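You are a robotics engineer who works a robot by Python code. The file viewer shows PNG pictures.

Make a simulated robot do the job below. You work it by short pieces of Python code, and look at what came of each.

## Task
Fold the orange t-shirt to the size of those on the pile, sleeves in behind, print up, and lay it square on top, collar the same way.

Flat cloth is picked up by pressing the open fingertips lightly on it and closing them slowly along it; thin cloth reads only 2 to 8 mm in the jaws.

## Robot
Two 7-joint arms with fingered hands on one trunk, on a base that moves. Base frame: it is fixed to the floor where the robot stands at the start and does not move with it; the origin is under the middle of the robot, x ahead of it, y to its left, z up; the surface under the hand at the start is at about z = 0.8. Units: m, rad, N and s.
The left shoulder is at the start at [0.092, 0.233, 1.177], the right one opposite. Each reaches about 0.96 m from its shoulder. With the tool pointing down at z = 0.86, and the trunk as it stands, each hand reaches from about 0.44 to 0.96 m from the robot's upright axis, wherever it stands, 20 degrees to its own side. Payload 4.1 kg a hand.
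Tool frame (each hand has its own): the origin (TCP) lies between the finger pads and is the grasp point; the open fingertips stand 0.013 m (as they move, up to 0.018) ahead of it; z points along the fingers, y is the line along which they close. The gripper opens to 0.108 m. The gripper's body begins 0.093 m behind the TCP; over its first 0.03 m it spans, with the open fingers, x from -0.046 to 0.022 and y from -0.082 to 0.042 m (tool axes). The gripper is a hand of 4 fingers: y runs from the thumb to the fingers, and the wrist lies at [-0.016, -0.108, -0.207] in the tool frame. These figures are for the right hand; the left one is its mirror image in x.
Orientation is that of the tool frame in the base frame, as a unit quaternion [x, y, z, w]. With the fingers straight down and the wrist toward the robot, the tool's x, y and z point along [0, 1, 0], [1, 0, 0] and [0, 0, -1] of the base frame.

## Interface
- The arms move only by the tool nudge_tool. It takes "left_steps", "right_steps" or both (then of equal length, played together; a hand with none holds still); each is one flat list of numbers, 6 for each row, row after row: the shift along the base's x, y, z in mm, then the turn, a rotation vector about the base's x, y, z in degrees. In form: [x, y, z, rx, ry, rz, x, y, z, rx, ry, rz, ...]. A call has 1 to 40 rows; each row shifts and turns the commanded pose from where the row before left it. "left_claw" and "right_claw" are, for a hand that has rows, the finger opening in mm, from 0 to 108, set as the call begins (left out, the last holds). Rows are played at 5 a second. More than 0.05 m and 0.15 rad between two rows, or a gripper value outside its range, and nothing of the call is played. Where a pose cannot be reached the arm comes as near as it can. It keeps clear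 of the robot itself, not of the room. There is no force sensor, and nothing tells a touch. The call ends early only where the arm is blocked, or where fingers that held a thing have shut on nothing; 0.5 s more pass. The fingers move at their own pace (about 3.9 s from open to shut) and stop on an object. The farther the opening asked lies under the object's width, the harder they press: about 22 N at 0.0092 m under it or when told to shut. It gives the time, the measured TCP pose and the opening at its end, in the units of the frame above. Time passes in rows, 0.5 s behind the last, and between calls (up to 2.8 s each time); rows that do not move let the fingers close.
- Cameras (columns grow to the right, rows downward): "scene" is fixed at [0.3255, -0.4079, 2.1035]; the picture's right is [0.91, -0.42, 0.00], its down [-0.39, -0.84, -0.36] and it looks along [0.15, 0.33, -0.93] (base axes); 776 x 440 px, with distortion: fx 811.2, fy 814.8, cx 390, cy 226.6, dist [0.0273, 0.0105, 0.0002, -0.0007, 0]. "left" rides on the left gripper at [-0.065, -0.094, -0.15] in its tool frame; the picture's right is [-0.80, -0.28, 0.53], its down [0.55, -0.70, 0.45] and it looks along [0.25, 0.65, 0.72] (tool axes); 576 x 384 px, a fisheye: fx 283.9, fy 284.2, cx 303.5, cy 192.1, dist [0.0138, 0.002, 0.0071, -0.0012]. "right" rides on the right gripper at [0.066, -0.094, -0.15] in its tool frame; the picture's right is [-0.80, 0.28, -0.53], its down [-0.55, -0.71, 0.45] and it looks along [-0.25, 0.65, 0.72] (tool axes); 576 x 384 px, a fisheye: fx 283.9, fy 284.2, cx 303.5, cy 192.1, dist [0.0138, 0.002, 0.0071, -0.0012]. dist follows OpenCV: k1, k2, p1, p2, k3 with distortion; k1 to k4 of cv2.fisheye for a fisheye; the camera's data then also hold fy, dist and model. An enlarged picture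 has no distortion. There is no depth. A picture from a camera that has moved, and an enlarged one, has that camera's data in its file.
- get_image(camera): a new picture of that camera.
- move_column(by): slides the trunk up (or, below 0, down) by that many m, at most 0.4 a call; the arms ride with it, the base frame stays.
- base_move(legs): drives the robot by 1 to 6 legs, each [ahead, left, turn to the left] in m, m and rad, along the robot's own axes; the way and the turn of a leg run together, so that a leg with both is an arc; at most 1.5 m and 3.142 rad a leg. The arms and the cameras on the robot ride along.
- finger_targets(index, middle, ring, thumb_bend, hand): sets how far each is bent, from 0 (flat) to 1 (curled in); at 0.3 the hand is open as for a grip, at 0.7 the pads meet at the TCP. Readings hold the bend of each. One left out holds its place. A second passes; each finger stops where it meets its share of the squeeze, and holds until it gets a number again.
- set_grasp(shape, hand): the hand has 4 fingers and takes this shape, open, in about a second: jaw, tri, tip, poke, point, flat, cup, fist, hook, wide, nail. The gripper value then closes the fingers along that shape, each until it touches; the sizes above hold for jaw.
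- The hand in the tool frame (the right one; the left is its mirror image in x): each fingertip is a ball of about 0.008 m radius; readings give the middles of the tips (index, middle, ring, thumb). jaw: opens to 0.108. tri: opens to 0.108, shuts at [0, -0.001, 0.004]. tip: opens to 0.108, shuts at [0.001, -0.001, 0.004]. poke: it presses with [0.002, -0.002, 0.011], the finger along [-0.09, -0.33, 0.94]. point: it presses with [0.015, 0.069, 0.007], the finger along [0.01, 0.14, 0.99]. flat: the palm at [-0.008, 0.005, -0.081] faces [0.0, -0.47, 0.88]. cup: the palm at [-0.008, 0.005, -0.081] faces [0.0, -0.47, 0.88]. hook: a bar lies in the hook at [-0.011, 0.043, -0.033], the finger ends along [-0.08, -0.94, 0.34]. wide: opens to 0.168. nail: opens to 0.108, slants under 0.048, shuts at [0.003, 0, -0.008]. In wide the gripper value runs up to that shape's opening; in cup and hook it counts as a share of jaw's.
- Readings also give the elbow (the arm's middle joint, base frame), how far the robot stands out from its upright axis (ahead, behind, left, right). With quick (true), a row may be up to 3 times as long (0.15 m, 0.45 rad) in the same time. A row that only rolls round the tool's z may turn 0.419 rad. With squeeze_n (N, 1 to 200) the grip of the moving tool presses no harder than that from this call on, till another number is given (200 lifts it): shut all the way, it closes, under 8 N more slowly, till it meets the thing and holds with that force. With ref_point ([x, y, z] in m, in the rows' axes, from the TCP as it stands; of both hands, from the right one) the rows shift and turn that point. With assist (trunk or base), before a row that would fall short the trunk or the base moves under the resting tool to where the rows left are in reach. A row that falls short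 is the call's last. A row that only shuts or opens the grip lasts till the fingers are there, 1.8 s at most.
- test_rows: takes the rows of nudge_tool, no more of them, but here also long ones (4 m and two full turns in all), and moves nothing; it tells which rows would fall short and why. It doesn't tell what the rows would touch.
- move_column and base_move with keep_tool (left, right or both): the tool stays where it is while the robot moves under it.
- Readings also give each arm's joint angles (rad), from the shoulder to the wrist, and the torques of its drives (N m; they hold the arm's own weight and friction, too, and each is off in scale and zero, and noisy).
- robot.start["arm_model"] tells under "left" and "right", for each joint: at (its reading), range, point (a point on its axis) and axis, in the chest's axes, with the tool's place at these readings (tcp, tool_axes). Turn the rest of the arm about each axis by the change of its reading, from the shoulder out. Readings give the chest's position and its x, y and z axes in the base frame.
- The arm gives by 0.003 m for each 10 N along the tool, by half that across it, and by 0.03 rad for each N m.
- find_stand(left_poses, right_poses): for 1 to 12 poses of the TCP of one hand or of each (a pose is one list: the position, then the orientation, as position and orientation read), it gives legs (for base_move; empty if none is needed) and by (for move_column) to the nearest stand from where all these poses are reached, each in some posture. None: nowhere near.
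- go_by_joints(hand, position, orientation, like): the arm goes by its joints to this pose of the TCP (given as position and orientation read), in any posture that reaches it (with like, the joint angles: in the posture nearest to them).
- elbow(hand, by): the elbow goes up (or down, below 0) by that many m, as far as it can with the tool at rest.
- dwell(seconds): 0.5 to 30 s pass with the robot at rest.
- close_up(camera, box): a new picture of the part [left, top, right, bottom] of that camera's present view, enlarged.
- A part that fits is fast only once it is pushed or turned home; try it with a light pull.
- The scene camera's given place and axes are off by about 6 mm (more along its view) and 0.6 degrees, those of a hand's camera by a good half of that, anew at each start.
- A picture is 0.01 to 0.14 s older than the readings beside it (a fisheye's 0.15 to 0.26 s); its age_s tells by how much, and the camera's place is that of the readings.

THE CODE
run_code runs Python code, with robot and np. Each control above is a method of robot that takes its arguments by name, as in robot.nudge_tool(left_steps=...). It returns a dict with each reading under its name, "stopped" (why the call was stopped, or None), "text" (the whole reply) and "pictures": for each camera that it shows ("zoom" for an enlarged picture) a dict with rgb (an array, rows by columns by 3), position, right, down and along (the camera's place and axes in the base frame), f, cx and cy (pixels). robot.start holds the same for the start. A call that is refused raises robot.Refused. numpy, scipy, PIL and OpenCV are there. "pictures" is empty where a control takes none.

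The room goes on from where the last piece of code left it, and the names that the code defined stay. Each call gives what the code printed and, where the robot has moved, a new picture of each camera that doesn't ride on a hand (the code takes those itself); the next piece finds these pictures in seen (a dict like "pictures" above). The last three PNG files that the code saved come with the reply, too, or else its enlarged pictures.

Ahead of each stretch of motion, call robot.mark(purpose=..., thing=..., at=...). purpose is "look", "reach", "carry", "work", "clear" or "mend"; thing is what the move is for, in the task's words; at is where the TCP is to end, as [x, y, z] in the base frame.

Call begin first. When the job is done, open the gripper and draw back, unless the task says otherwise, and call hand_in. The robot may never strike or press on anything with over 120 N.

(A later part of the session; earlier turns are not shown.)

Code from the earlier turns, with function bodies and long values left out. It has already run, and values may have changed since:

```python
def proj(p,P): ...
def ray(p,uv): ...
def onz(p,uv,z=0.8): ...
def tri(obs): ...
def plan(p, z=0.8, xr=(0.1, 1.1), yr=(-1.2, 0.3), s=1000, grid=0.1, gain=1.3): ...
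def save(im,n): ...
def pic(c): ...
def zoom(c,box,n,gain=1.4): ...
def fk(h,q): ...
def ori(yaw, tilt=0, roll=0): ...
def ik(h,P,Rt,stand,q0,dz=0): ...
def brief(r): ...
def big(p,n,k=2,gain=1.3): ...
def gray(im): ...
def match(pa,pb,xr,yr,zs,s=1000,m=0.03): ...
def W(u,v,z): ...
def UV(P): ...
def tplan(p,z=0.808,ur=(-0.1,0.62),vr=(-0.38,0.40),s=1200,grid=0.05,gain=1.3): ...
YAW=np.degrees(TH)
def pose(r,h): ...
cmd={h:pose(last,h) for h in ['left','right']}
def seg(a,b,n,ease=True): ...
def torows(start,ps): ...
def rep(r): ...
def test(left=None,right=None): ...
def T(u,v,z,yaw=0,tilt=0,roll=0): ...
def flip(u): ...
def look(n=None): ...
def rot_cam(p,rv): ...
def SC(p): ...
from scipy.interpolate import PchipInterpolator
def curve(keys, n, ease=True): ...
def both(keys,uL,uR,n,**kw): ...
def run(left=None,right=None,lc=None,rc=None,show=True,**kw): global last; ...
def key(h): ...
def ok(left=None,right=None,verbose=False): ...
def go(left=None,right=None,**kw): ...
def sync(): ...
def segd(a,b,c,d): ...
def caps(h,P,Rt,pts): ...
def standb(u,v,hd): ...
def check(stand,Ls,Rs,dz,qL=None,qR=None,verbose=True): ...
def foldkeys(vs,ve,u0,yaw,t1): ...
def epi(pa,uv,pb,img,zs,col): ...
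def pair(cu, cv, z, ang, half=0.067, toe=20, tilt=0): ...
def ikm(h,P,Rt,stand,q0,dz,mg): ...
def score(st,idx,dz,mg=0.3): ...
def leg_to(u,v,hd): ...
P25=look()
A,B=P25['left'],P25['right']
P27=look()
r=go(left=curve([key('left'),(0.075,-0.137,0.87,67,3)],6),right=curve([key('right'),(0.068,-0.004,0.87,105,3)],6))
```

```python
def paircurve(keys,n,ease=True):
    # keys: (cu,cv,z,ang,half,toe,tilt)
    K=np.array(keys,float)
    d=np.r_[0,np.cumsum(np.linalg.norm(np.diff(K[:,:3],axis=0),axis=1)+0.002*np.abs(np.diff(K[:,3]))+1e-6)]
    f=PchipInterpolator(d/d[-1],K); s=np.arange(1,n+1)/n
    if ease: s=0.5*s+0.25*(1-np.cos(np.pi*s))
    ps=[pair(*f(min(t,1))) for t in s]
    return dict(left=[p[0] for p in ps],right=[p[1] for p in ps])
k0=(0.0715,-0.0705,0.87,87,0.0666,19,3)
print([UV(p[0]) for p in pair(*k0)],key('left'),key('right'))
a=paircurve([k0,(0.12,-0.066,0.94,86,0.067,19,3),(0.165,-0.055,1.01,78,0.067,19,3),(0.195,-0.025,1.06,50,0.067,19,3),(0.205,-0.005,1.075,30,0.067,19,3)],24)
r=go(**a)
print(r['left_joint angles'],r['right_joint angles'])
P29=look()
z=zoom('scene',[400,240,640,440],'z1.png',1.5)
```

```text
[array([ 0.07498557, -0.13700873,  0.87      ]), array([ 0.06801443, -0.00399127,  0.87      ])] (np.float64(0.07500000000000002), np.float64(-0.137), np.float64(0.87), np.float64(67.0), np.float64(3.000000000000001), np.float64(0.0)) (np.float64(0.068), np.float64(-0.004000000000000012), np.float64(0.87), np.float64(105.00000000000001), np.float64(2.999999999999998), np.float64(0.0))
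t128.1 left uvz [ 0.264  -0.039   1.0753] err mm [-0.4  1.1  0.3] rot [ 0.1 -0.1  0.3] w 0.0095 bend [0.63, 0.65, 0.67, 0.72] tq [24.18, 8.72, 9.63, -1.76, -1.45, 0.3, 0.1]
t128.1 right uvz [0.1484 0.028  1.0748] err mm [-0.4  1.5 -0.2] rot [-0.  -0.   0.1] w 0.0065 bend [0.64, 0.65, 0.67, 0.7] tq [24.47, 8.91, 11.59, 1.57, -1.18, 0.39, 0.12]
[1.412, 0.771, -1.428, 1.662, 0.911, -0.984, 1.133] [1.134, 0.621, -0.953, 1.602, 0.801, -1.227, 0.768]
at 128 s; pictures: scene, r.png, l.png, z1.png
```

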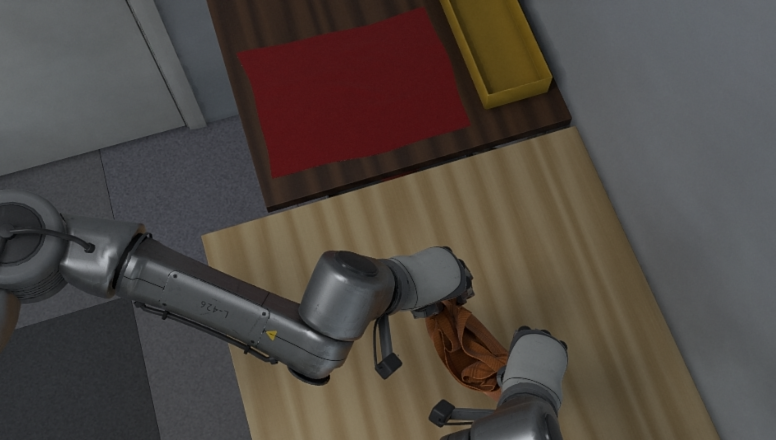

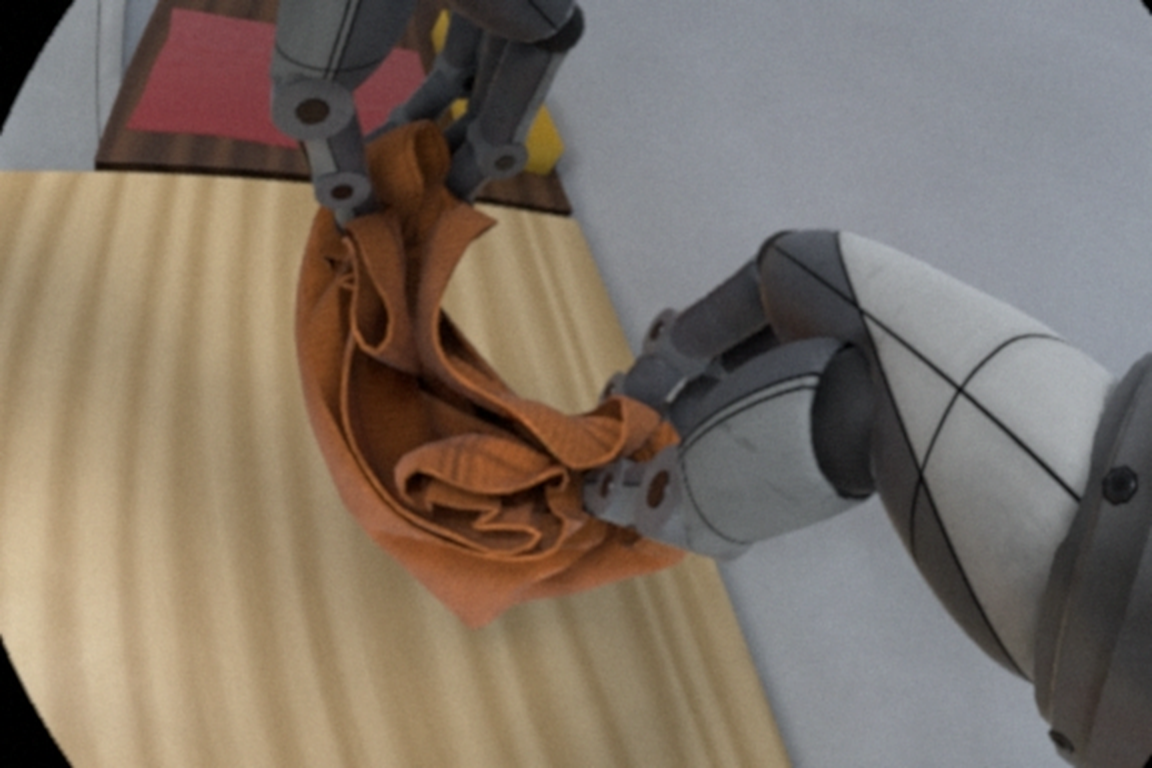

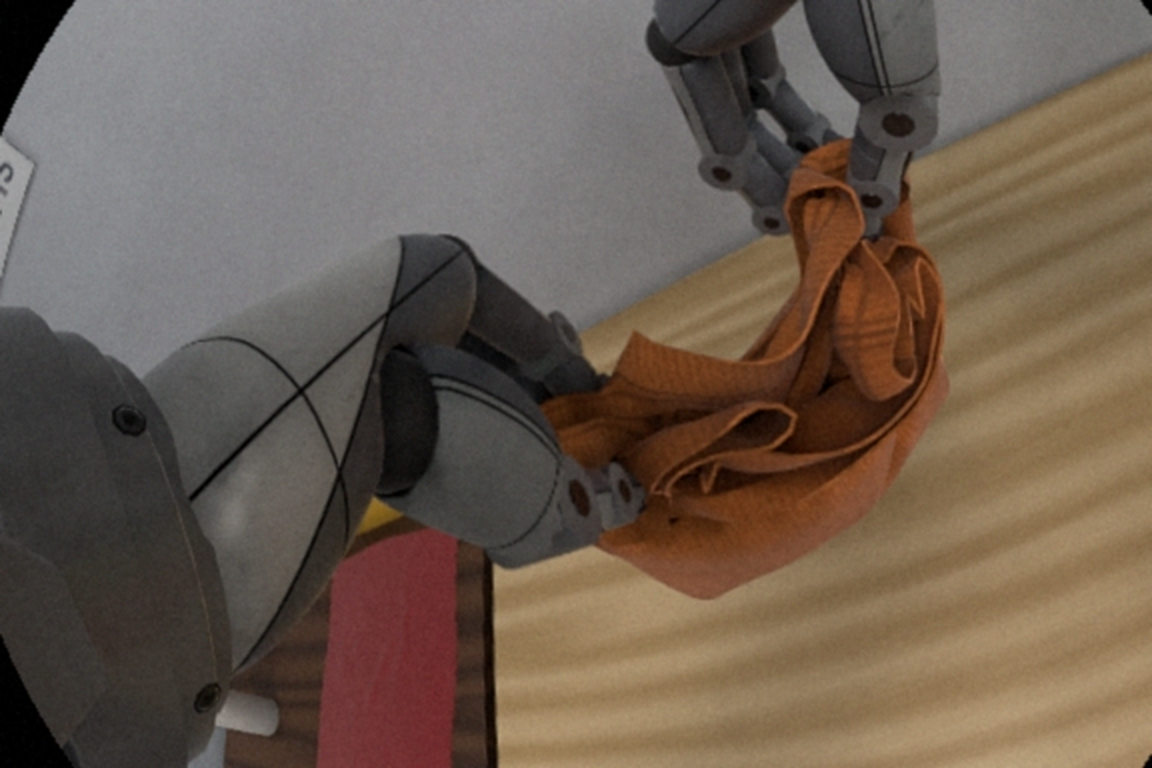

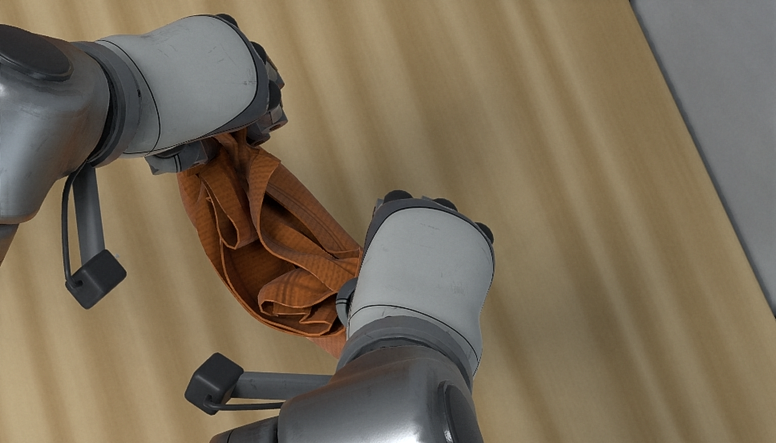

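```python
A,B=P29['left'],P29['right']
X,e=tri([(A,(473,190)),(B,(238,314))]); print('right bend corner',UV(X).round(3),e)
for zz in(0.88,0.89,0.90): print('left corner at',UV(onz(A,(353,299),zz)).round(3),proj(B,onz(A,(353,299),zz)).round())
X,e=tri([(A,(317,166)),(B,(248,110))]); print('collar tip',UV(X).round(3),e)
print(leg_to(-0.154,-0.84,1.0))
```

```text
right bend corner [0.126 0.036 0.923] [array([0.7, 0.6]), array([ 0.7, -0.7])]
left corner at [ 0.313 -0.021  0.88 ] [155. 184.]
left corner at [ 0.31  -0.024  0.89 ] [154. 183.]
left corner at [ 0.306 -0.027  0.9  ] [153. 182.]
collar tip [ 0.23  -0.008  1.11 ] [array([-2.4, -2.4]), array([-2.5,  2. ])]
[-0.1508218686770566, 0.03966150633819461, -0.47197442586766547]
at 128 s; pictures: none, as the robot has not moved
```

```python
robot.mark(purpose='carry',thing='folded orange t-shirt, onto the pile',at=list(W(-0.22,-0.065,1.075)))
last=robot.base_move(legs=[leg_to(-0.156,-0.84,0.3)]); sync(); rep(last); print(last['stopped'],UV(np.r_[last['robot x, y, heading'][:2],0]),np.degrees(last['robot x, y, heading'][2])-YAW)
print(key('left'),key('right'))
P30=look()
save(np.hstack([tplan(P30[c],0.86,(-0.32,0.02),(-0.35,0.05),1600,0.025,1.1) for c in('left','right')]),'a.png')
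```

```text
t130.8 left uvz [-0.0871 -0.0723  1.0747] err mm [0. 0. 0.] rot [0. 0. 0.] w 0.0095 bend [0.63, 0.65, 0.67, 0.72] tq [25.07, 9.38, 9.49, -1.91, -1.38, 0.42, 0.11]
t130.8 right uvz [-0.2209 -0.0674  1.0746] err mm [0. 0. 0.] rot [0. 0. 0.] w 0.0067 bend [0.64, 0.65, 0.67, 0.7] tq [25.23, 8.34, 11.82, 1.56, -1.22, 0.35, 0.12]
None [-0.15737937 -0.83937223  0.        ] 0.19639379696936832
(np.float64(-0.08711176935431889), np.float64(-0.07225800744526487), np.float64(1.0747), np.float64(-16.610326989620134), np.float64(3.1470359621666266), np.float64(-0.007334197170757092)) (np.float64(-0.2209031450465384), np.float64(-0.06744991110852572), np.float64(1.0746), np.float64(21.20760219264852), np.float64(2.84604118920009), np.float64(-0.11207852639750275))
at 131 s; pictures: scene, r.png, l.png, a.png
```

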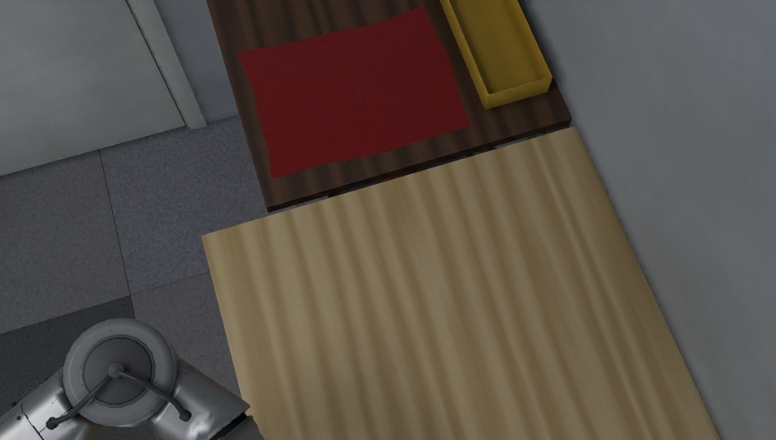

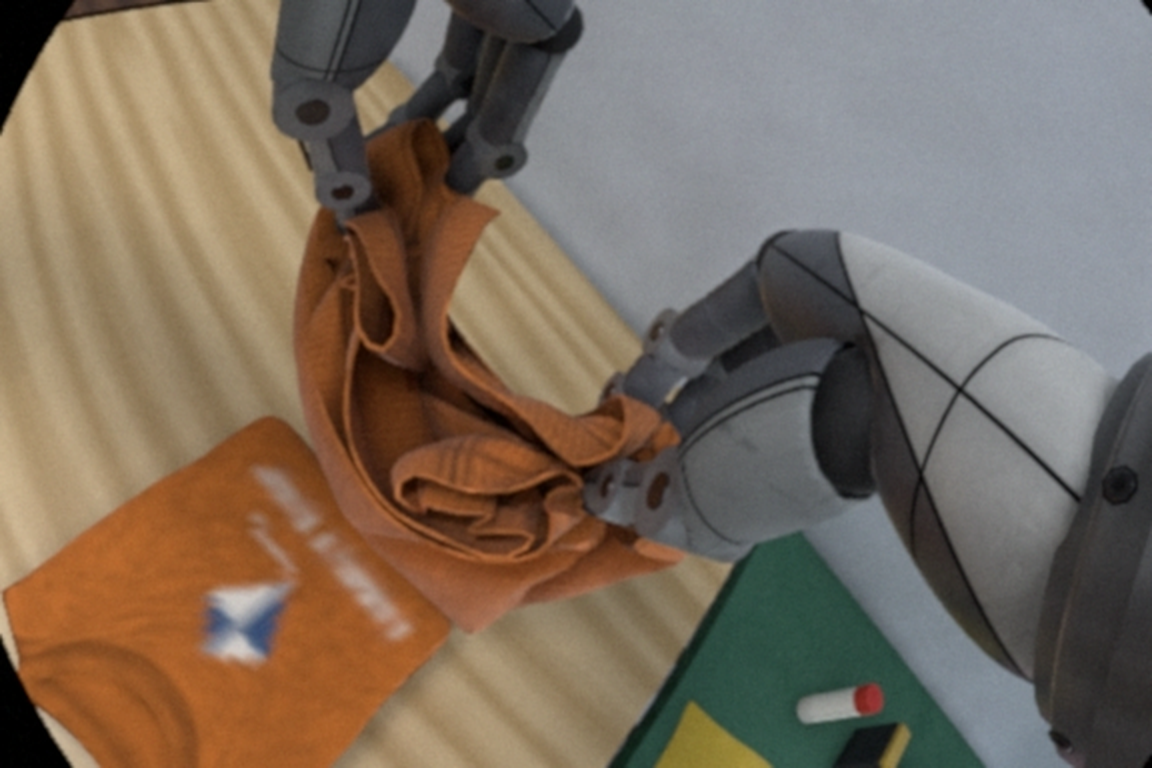

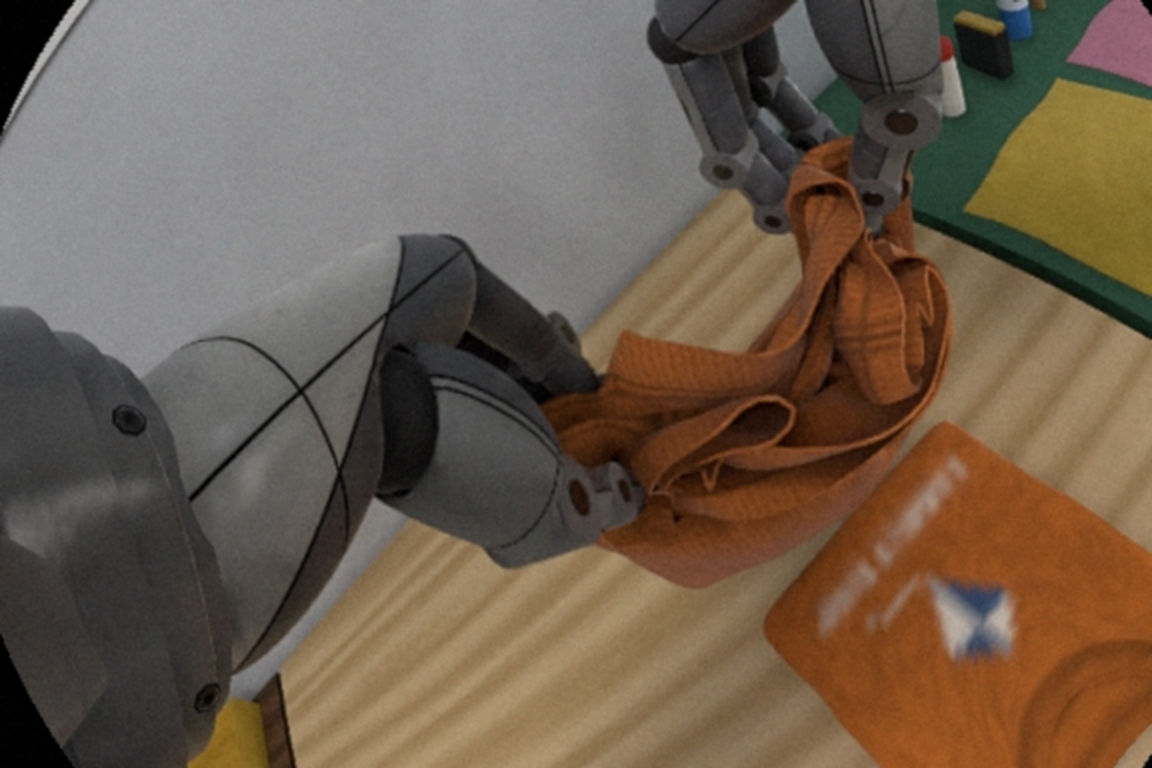

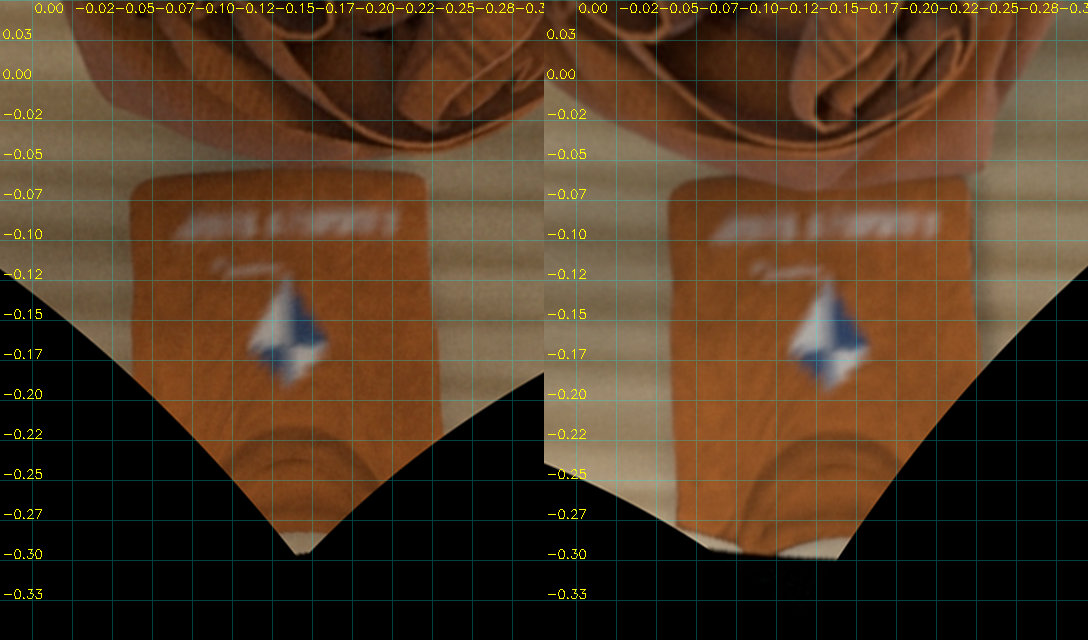

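```python
P30=look(); A,B=P30['left'],P30['right']
z=zoom('left',[290,150,500,340],'z1.png',1.5)
for zz in(0.90,0.915,0.93): print(zz,'left',UV(onz(A,(352,297),zz)).round(3),'right',UV(onz(B,(237,315),zz)).round(3))
```

```text
0.9 left [-0.056 -0.039  0.9  ] right [-0.248 -0.066  0.9  ]
0.915 left [-0.059 -0.046  0.915] right [-0.246 -0.072  0.915]
0.93 left [-0.062 -0.053  0.93 ] right [-0.243 -0.078  0.93 ]
at 133 s; pictures: r.png, l.png, z1.png
```

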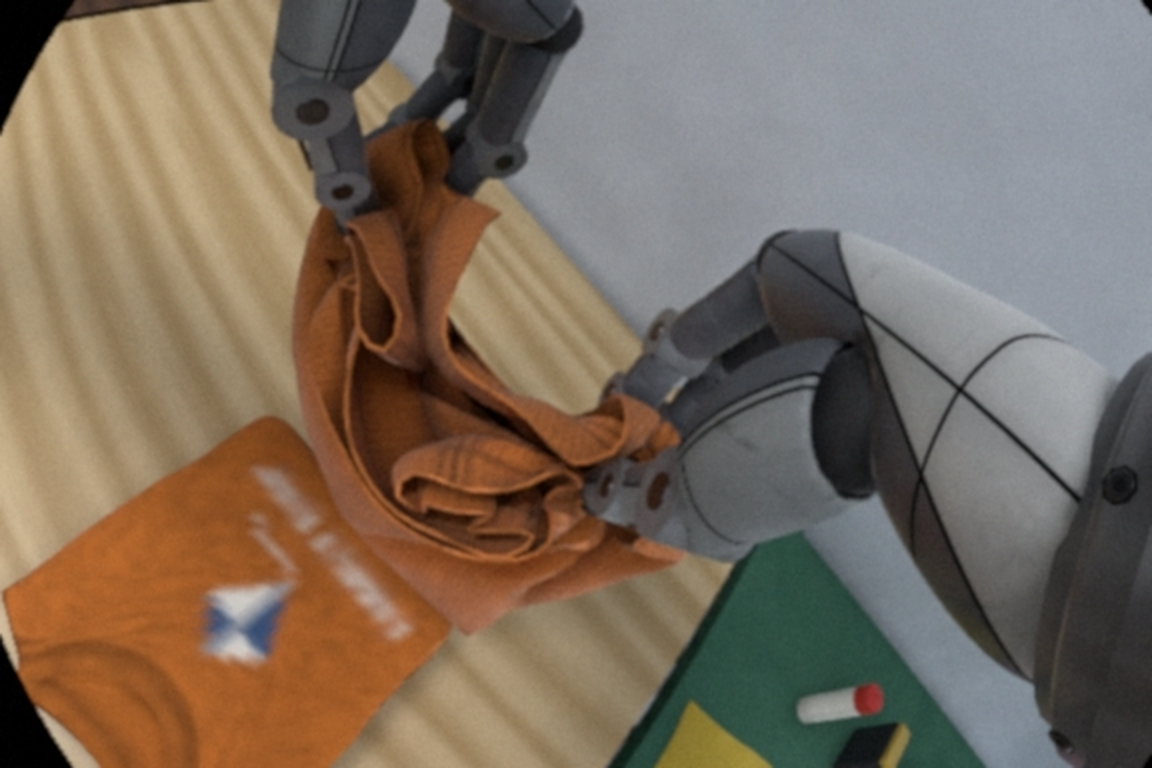

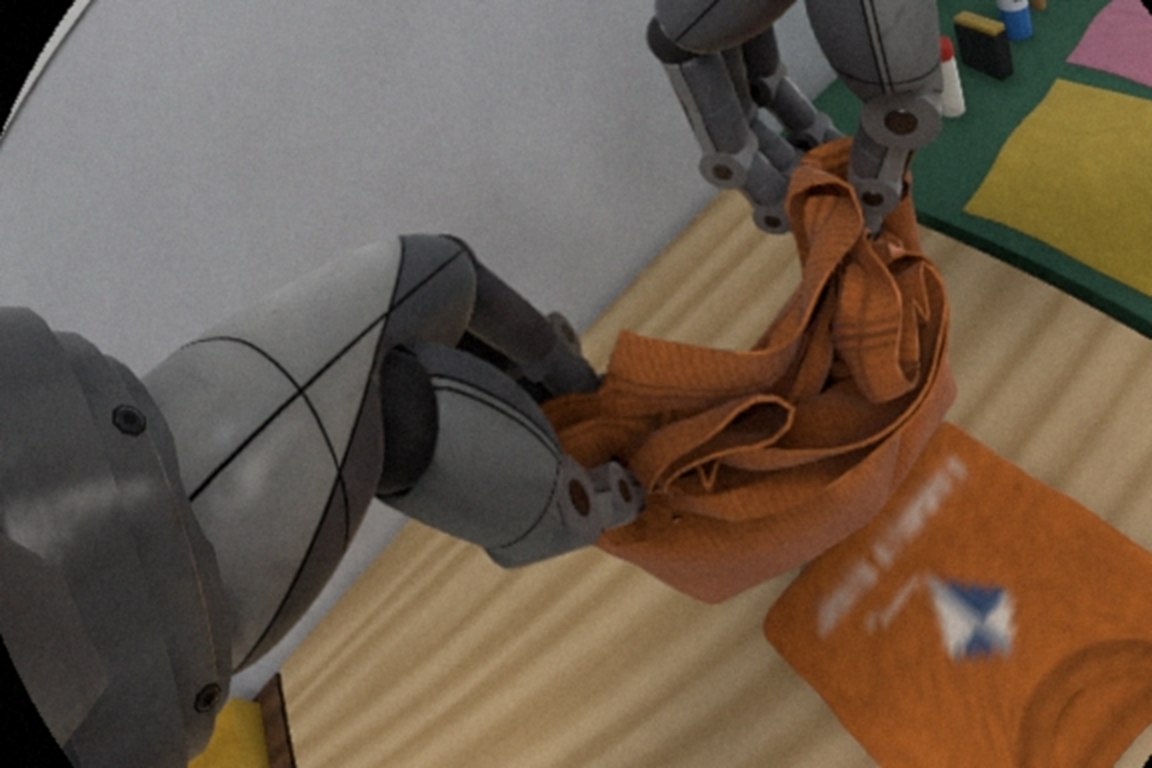

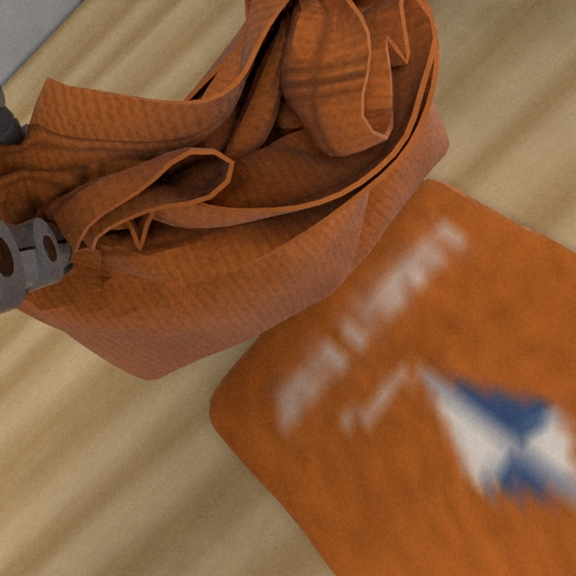

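```python
k0=(-0.154,-0.070,1.0747,2.2,0.067,19,3)
a=paircurve([k0,(-0.154,-0.077,1.03,2.0,0.067,19,4),(-0.154,-0.105,1.0,2.0,0.067,19,9),(-0.155,-0.16,0.957,1.8,0.0675,18,18),(-0.156,-0.205,0.915,1.7,0.068,17,27)],20)
b=paircurve([(-0.156,-0.205,0.915,1.7,0.068,17,27),(-0.157,-0.228,0.887,1.7,0.068,16,35)],6)
assert ok(a['left']+b['left'],a['right']+b['right'])
robot.mark(purpose='carry',thing='folded orange t-shirt, lay it on the pile',at=list(W(-0.225,-0.226,0.887)))
r=go(**a)
P31=look()
save(np.hstack([tplan(P31[c],0.872,(-0.32,0.02),(-0.35,0.05),1600,0.025,1.1) for c in('left','right')]),'a.png')
```

```text
t137.3 left uvz [-0.0881 -0.2078  0.9152] err mm [-0.8  0.   0.2] rot [-0.1  0.1 -0.2] w 0.0097 bend [0.62, 0.65, 0.67, 0.74] tq [17.53, 7.31, 7.78, 3.0, -1.14, -0.15, 0.3]
t137.3 right uvz [-0.224  -0.204   0.9155] err mm [-1.   0.1  0.5] rot [-0.2 -0.1 -0.2] w 0.0067 bend [0.64, 0.65, 0.67, 0.7] tq [14.07, 5.43, 8.46, 5.88, -1.24, 0.12, 0.15]
at 138 s; pictures: scene, r.png, l.png, a.png
```

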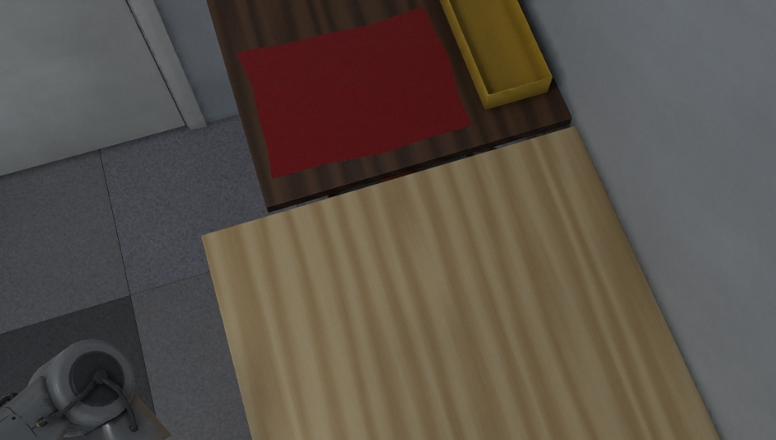

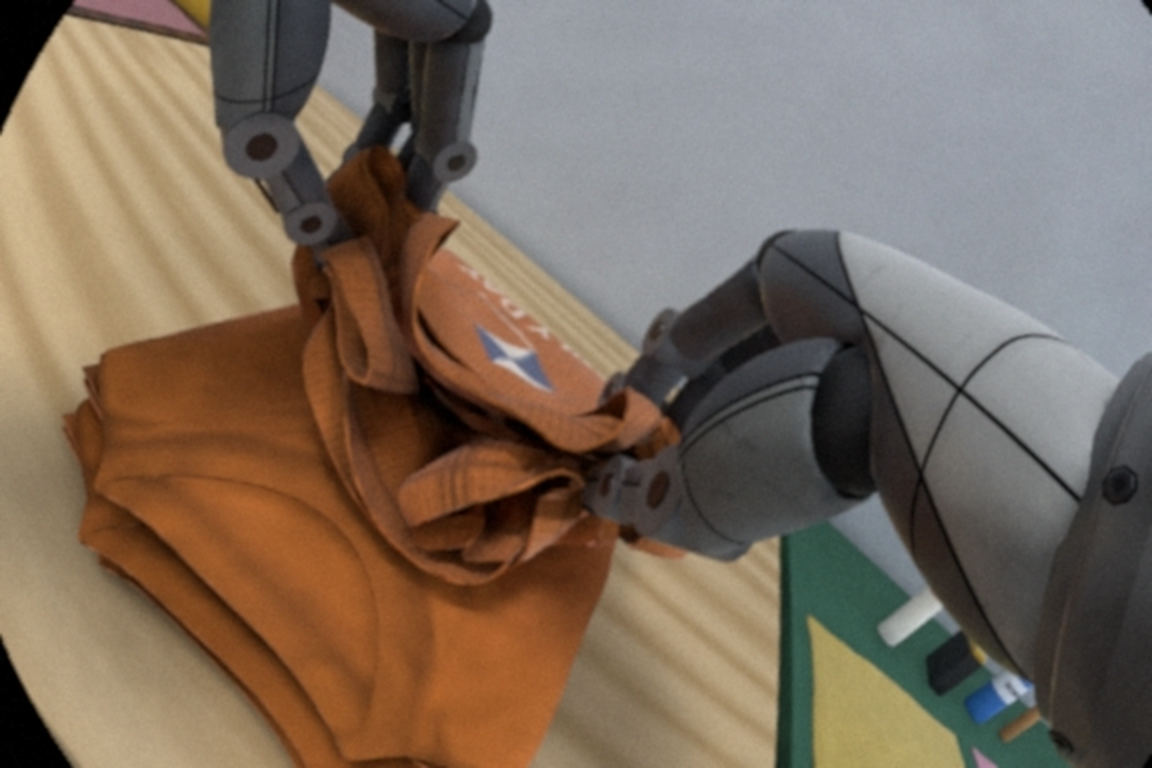

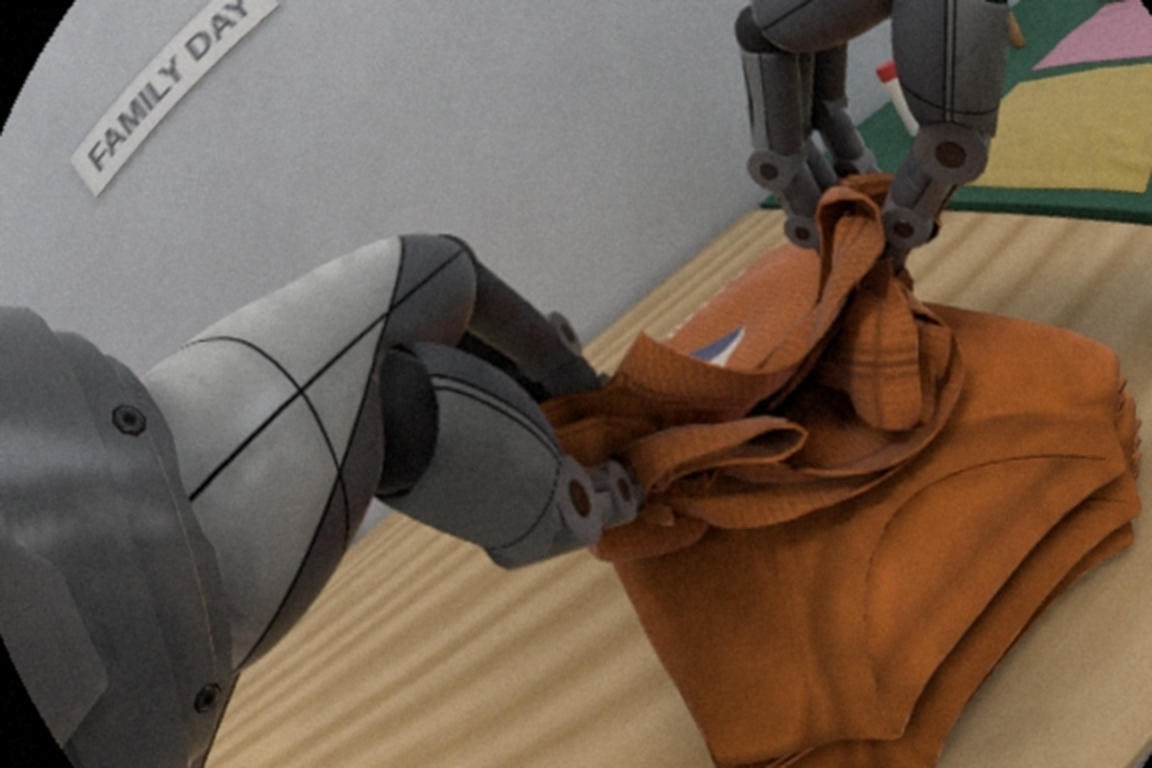

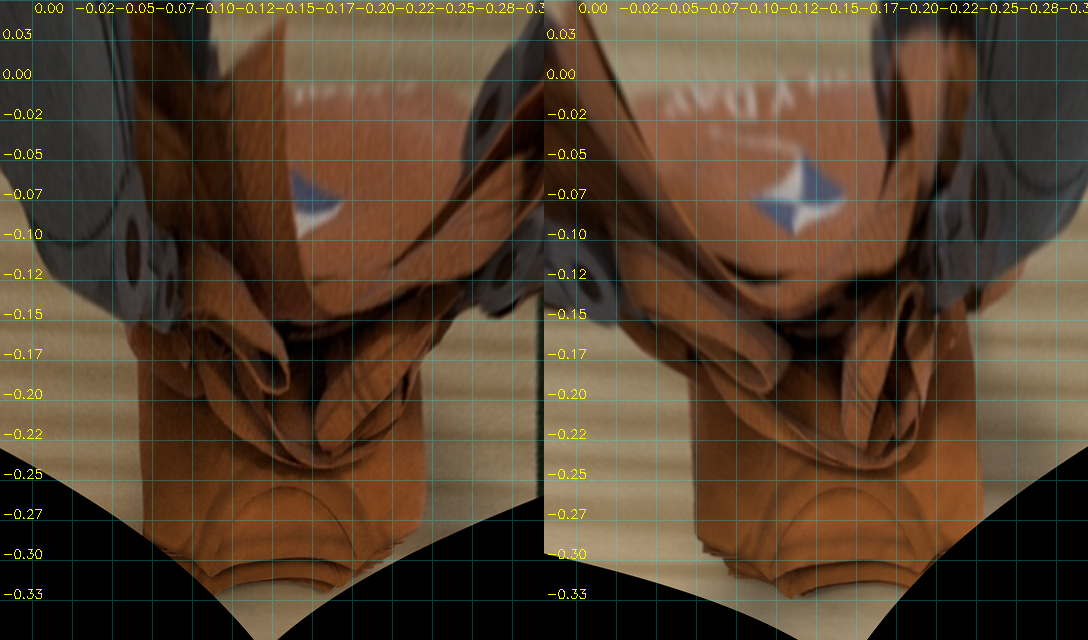

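```python
A,B=P31['left'],P31['right']
for n,(a,b) in {'kite right':((372.5,163),(276,195)),'kite top':((364,179),(247,182))}.items():
    X,e=tri([(A,a),(B,b)]); print(n,UV(X).round(3),e)
z=zoom('left',[320,110,420,210],'z1.png',1.4); z2=zoom('right',[210,115,310,215],'z2.png',1.4)
```

```text
kite right [-0.178 -0.138  0.901] [array([-0.9, -1.1]), array([-0.9,  1. ])]
kite top [-0.156 -0.166  0.907] [array([0.1, 0.1]), array([ 0.1, -0.1])]
at 141 s; pictures: z1.png, z2.png
```

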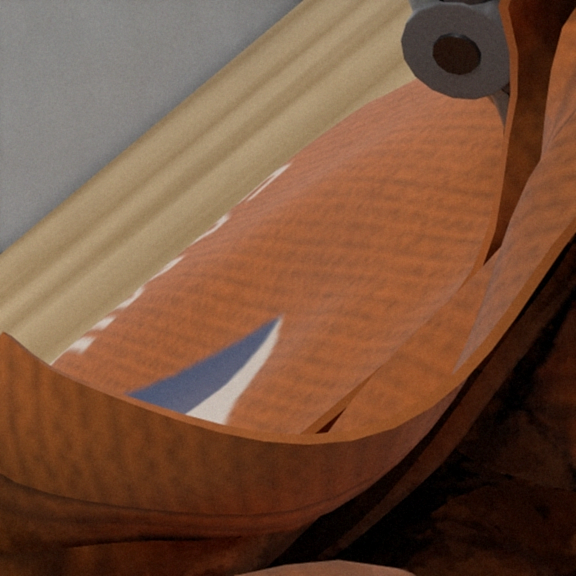

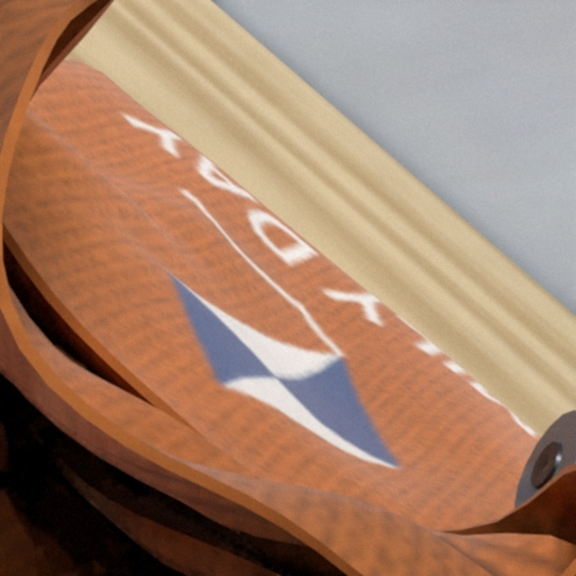

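```python
b=paircurve([(-0.156,-0.205,0.915,1.7,0.068,17,27),(-0.157,-0.229,0.889,1.7,0.068,16,35)],6)
r=go(**b)
P32=look(); big(P32['right'],'z1.png')
robot.mark(purpose='clear',thing='folded orange t-shirt on the pile',at=list(W(-0.23,-0.25,0.895)))
c=paircurve([(-0.157,-0.229,0.889,1.7,0.068,16,35),(-0.1575,-0.254,0.895,1.7,0.074,15,25)],9,False)
r=go(**c,lc=58,rc=58)
P33=look()
```

```text
t142.6 left uvz [-0.0892 -0.2324  0.889 ] err mm [-1.4  0.   0. ] rot [-0.1  0.  -0. ] w 0.0095 bend [0.62, 0.65, 0.67, 0.73] tq [16.05, 7.01, 6.26, 4.81, -0.94, -0.15, 0.15]
t142.6 right uvz [-0.2247 -0.228   0.8894] err mm [-0.9  0.4  0.4] rot [-0.  -0.   0.2] w 0.0065 bend [0.64, 0.65, 0.67, 0.7] tq [11.78, 4.84, 7.42, 6.82, -0.85, 0.0, 0.17]
t145.0 left uvz [-0.0837 -0.2575  0.8959] err mm [-1.3 -0.1  0.9] rot [ 0.3  0.1 -0. ] w 0.0583 bend [0.49, 0.48, 0.48, 0.48] tq [17.07, 6.36, 6.18, 4.55, -1.33, -0.06, 0.17]
t145.0 right uvz [-0.2313 -0.2527  0.8961] err mm [-0.9  0.2  1.1] rot [-0.  -0.1 -0. ] w 0.0585 bend [0.49, 0.48, 0.48, 0.48] tq [12.6, 5.66, 7.98, 6.0, -1.13, 0.21, 0.17]
at 145 s; pictures: scene, z1.png, r.png, l.png
```

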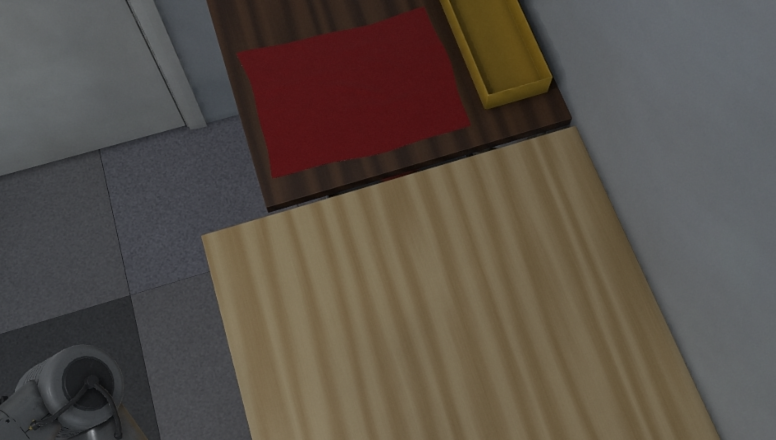

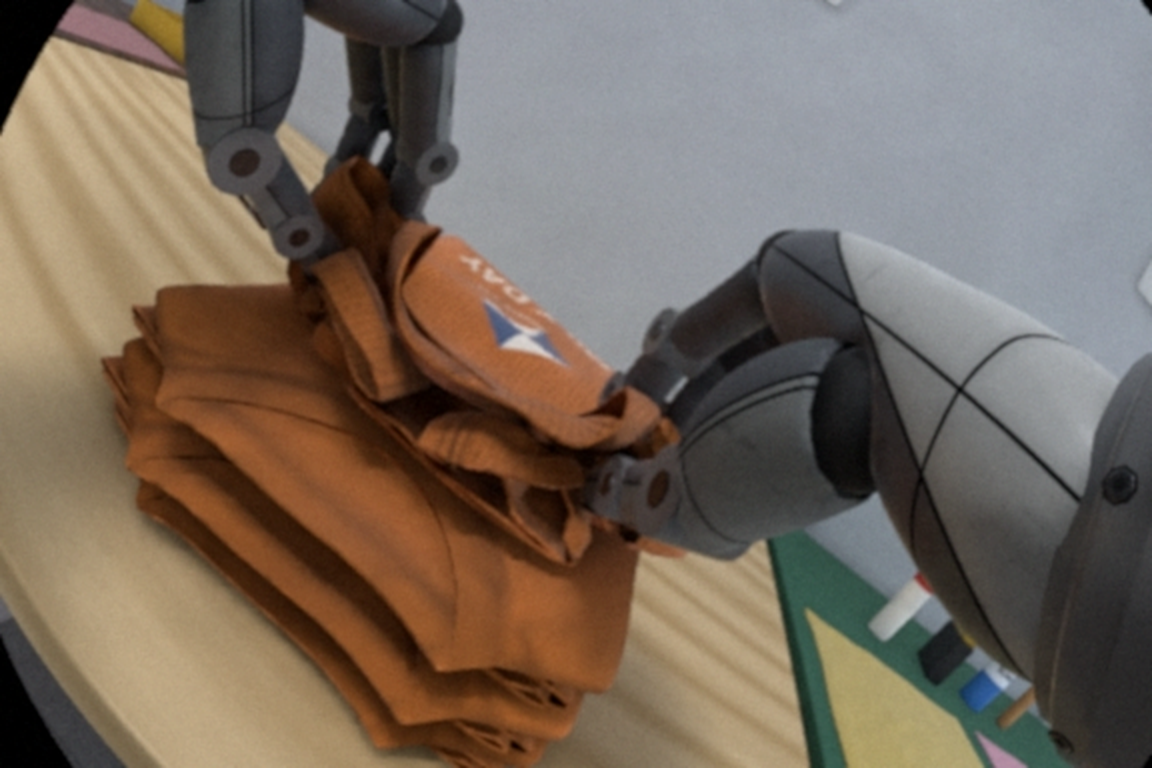

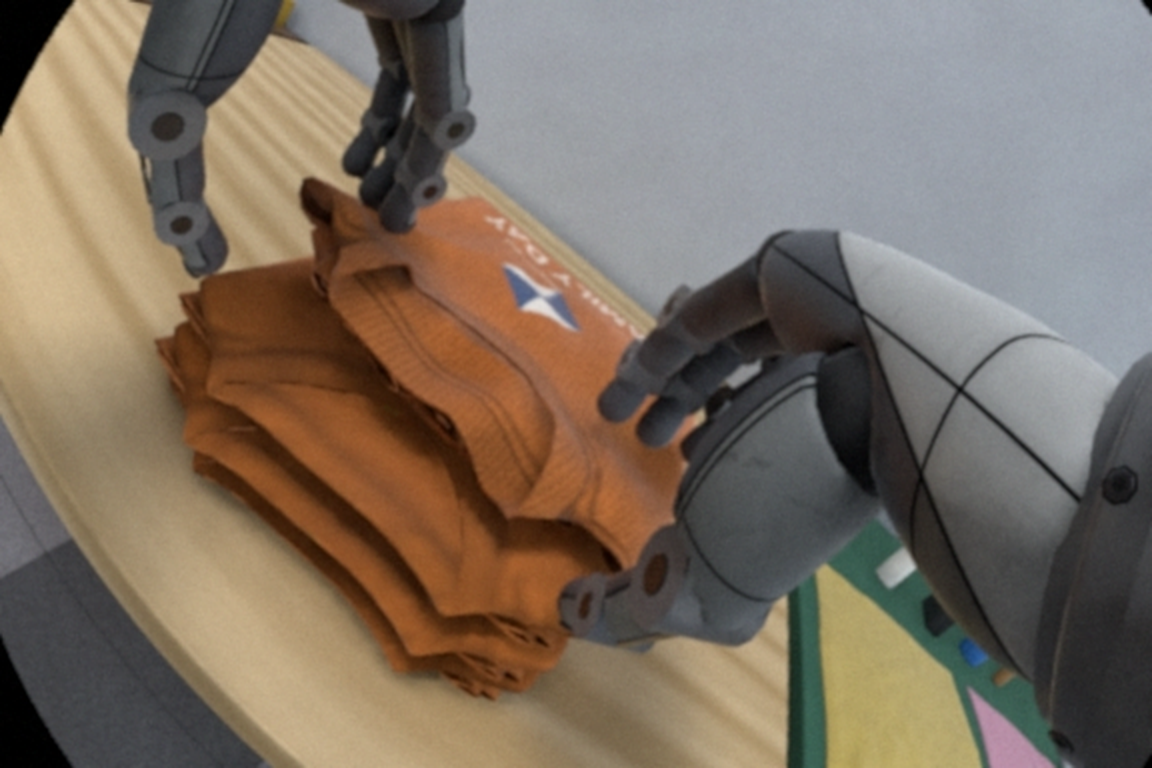

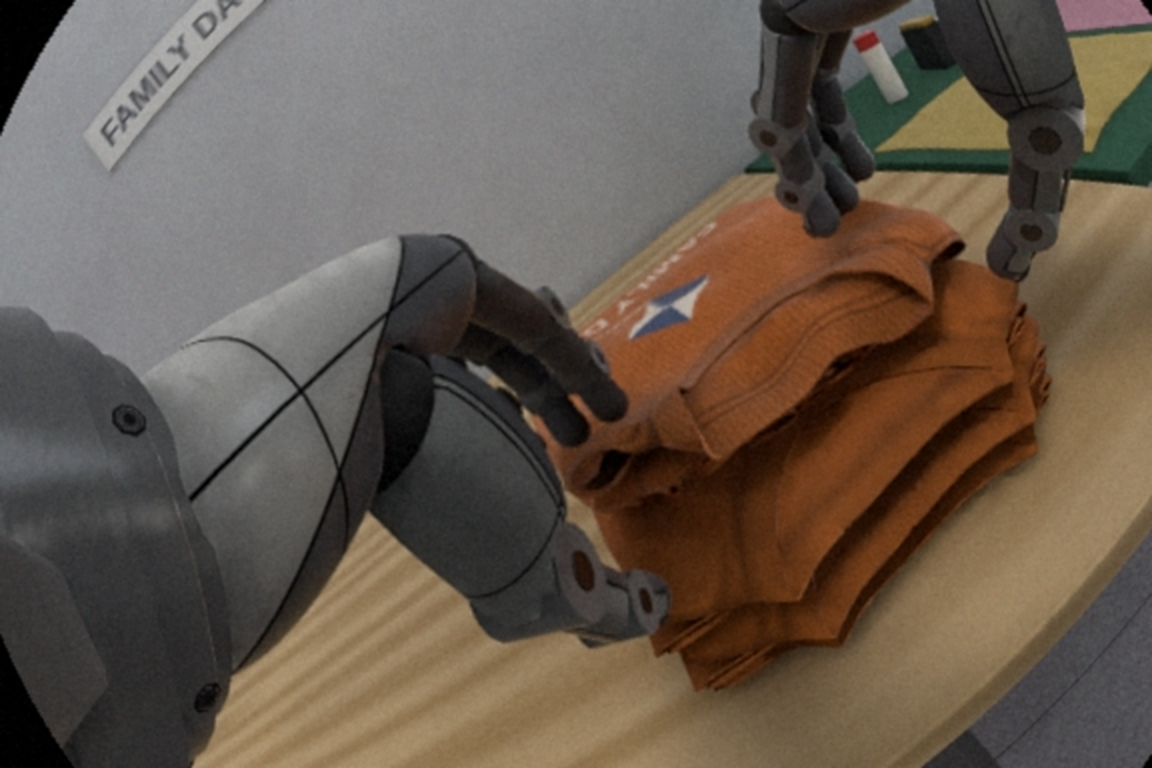

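```python
A,B=P33['left'],P33['right']
for n,(a,b) in {'tip L':((358,229),(165,143)),'tip R':((465,156),(255,258)),'kite right':((354,138),(289,165)),'kite left':((316,169),(252,132)),'pile tip L':((400,300),(104,198)),'pile tip R':((504,190),(221,307)),'shoulder L':((295,245),(152,92)),'shoulder R':((481,122),(312,285))}.items():
    X,e=tri([(A,a),(B,b)]); print(n,UV(X).round(3),e)
z=zoom('left',[260,90,500,330],'z1.png',1.6); z2=zoom('right',[110,80,350,320],'z2.png',1.6)
```

```text
tip L [-0.119 -0.276  0.897] [array([-2.3, -3. ]), array([-2.4,  2.4])]
tip R [-0.21  -0.268  0.876] [array([-0.8, -0.9]), array([-0.8,  1. ])]
kite right [-0.176 -0.156  0.898] [array([-1.1, -1.4]), array([-1.2,  1.3])]
kite left [-0.127 -0.16   0.9  ] [array([-1.3, -1.6]), array([-1.4,  1.5])]
pile tip L [-0.111 -0.305  0.854] [array([0.2, 0.3]), array([ 0.2, -0.2])]
pile tip R [-0.215 -0.294  0.848] [array([0.2, 0.2]), array([ 0.2, -0.3])]
shoulder L [-0.084 -0.269  0.913] [array([-3. , -4.2]), array([-3.3,  3.2])]
shoulder R [-0.255 -0.244  0.871] [array([-1.3, -1.5]), array([-1.4,  1.6])]
at 145 s; pictures: z1.png, z2.png
```

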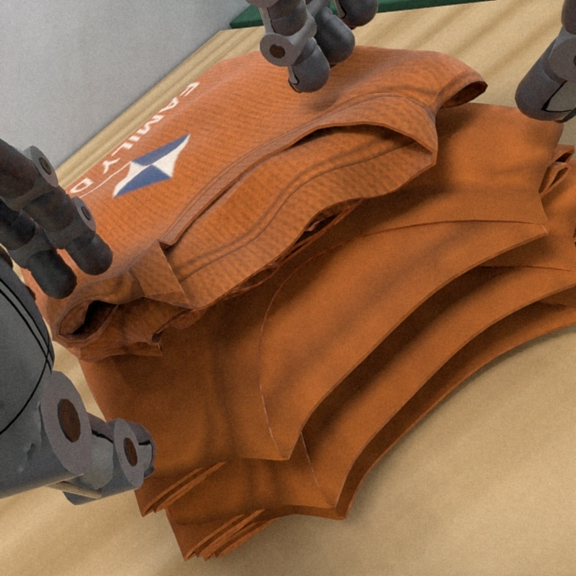

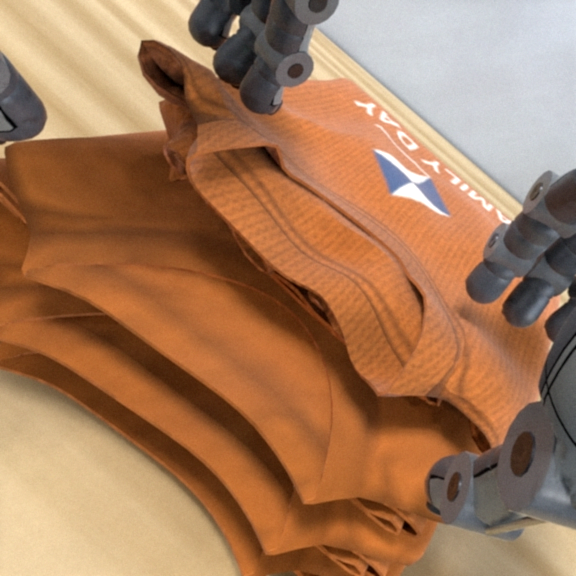

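```python
z=zoom('left',[275,200,375,300],'z1.png',2.2); z2=zoom('right',[135,80,235,180],'z2.png',2.2); z3=zoom('left',[380,100,490,210],'z3.png',2.0)
```

```text
at 145 s; pictures: z1.png, z2.png, z3.png
```

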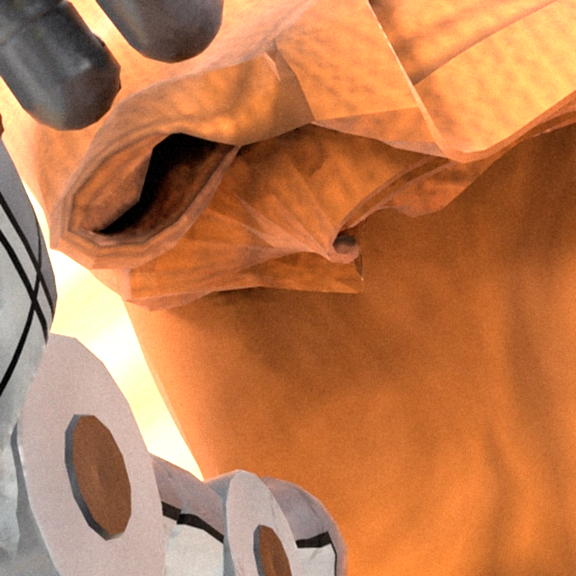

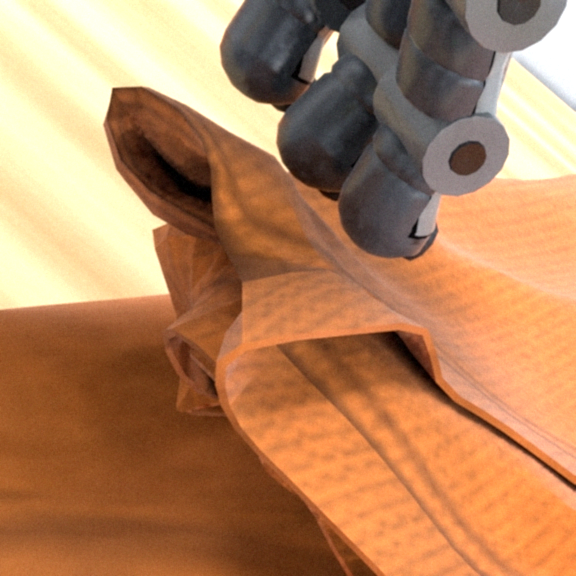

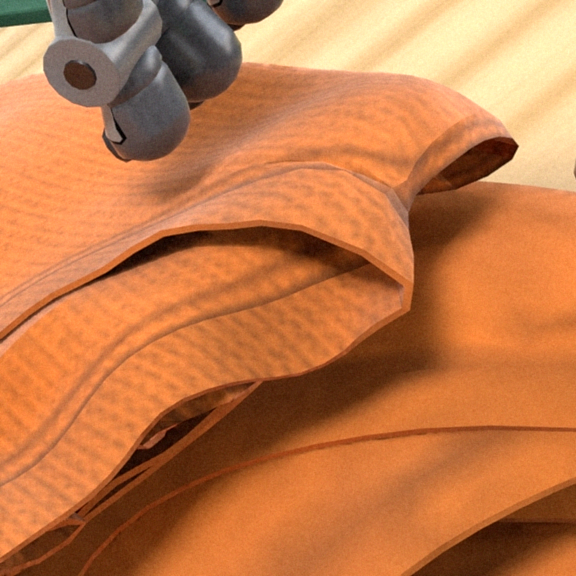

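```python
robot.mark(purpose='clear',thing='folded orange t-shirt on the pile',at=list(W(-0.29,-0.275,0.99)))
c=paircurve([(-0.1575,-0.254,0.895,1.7,0.074,15,25),(-0.1575,-0.262,0.93,1.7,0.085,12,16),(-0.157,-0.275,0.99,1.7,0.135,3,0)],9)
r=go(**c)
P34=look()
save(np.hstack([tplan(P34[c],0.882,(-0.30,-0.01),(-0.35,0.0),2000,0.025,1.2) for c in('left','right')]),'a.png')
```

```text
t147.3 left uvz [-0.0223 -0.2797  0.9904] err mm [-0.7 -0.1  0.4] rot [ 0.2 -0.   0. ] w 0.0583 bend [0.49, 0.48, 0.48, 0.48] tq [18.83, 9.16, 8.45, 2.39, -1.55, 0.1, 0.17]
t147.3 right uvz [-0.2918 -0.272   0.9908] err mm [-1.   0.3  0.8] rot [-0.3 -0.4  0.3] w 0.0585 bend [0.49, 0.48, 0.48, 0.48] tq [16.11, 6.79, 8.8, 3.83, -1.3, 0.1, 0.11]
at 147 s; pictures: scene, r.png, l.png, a.png
```

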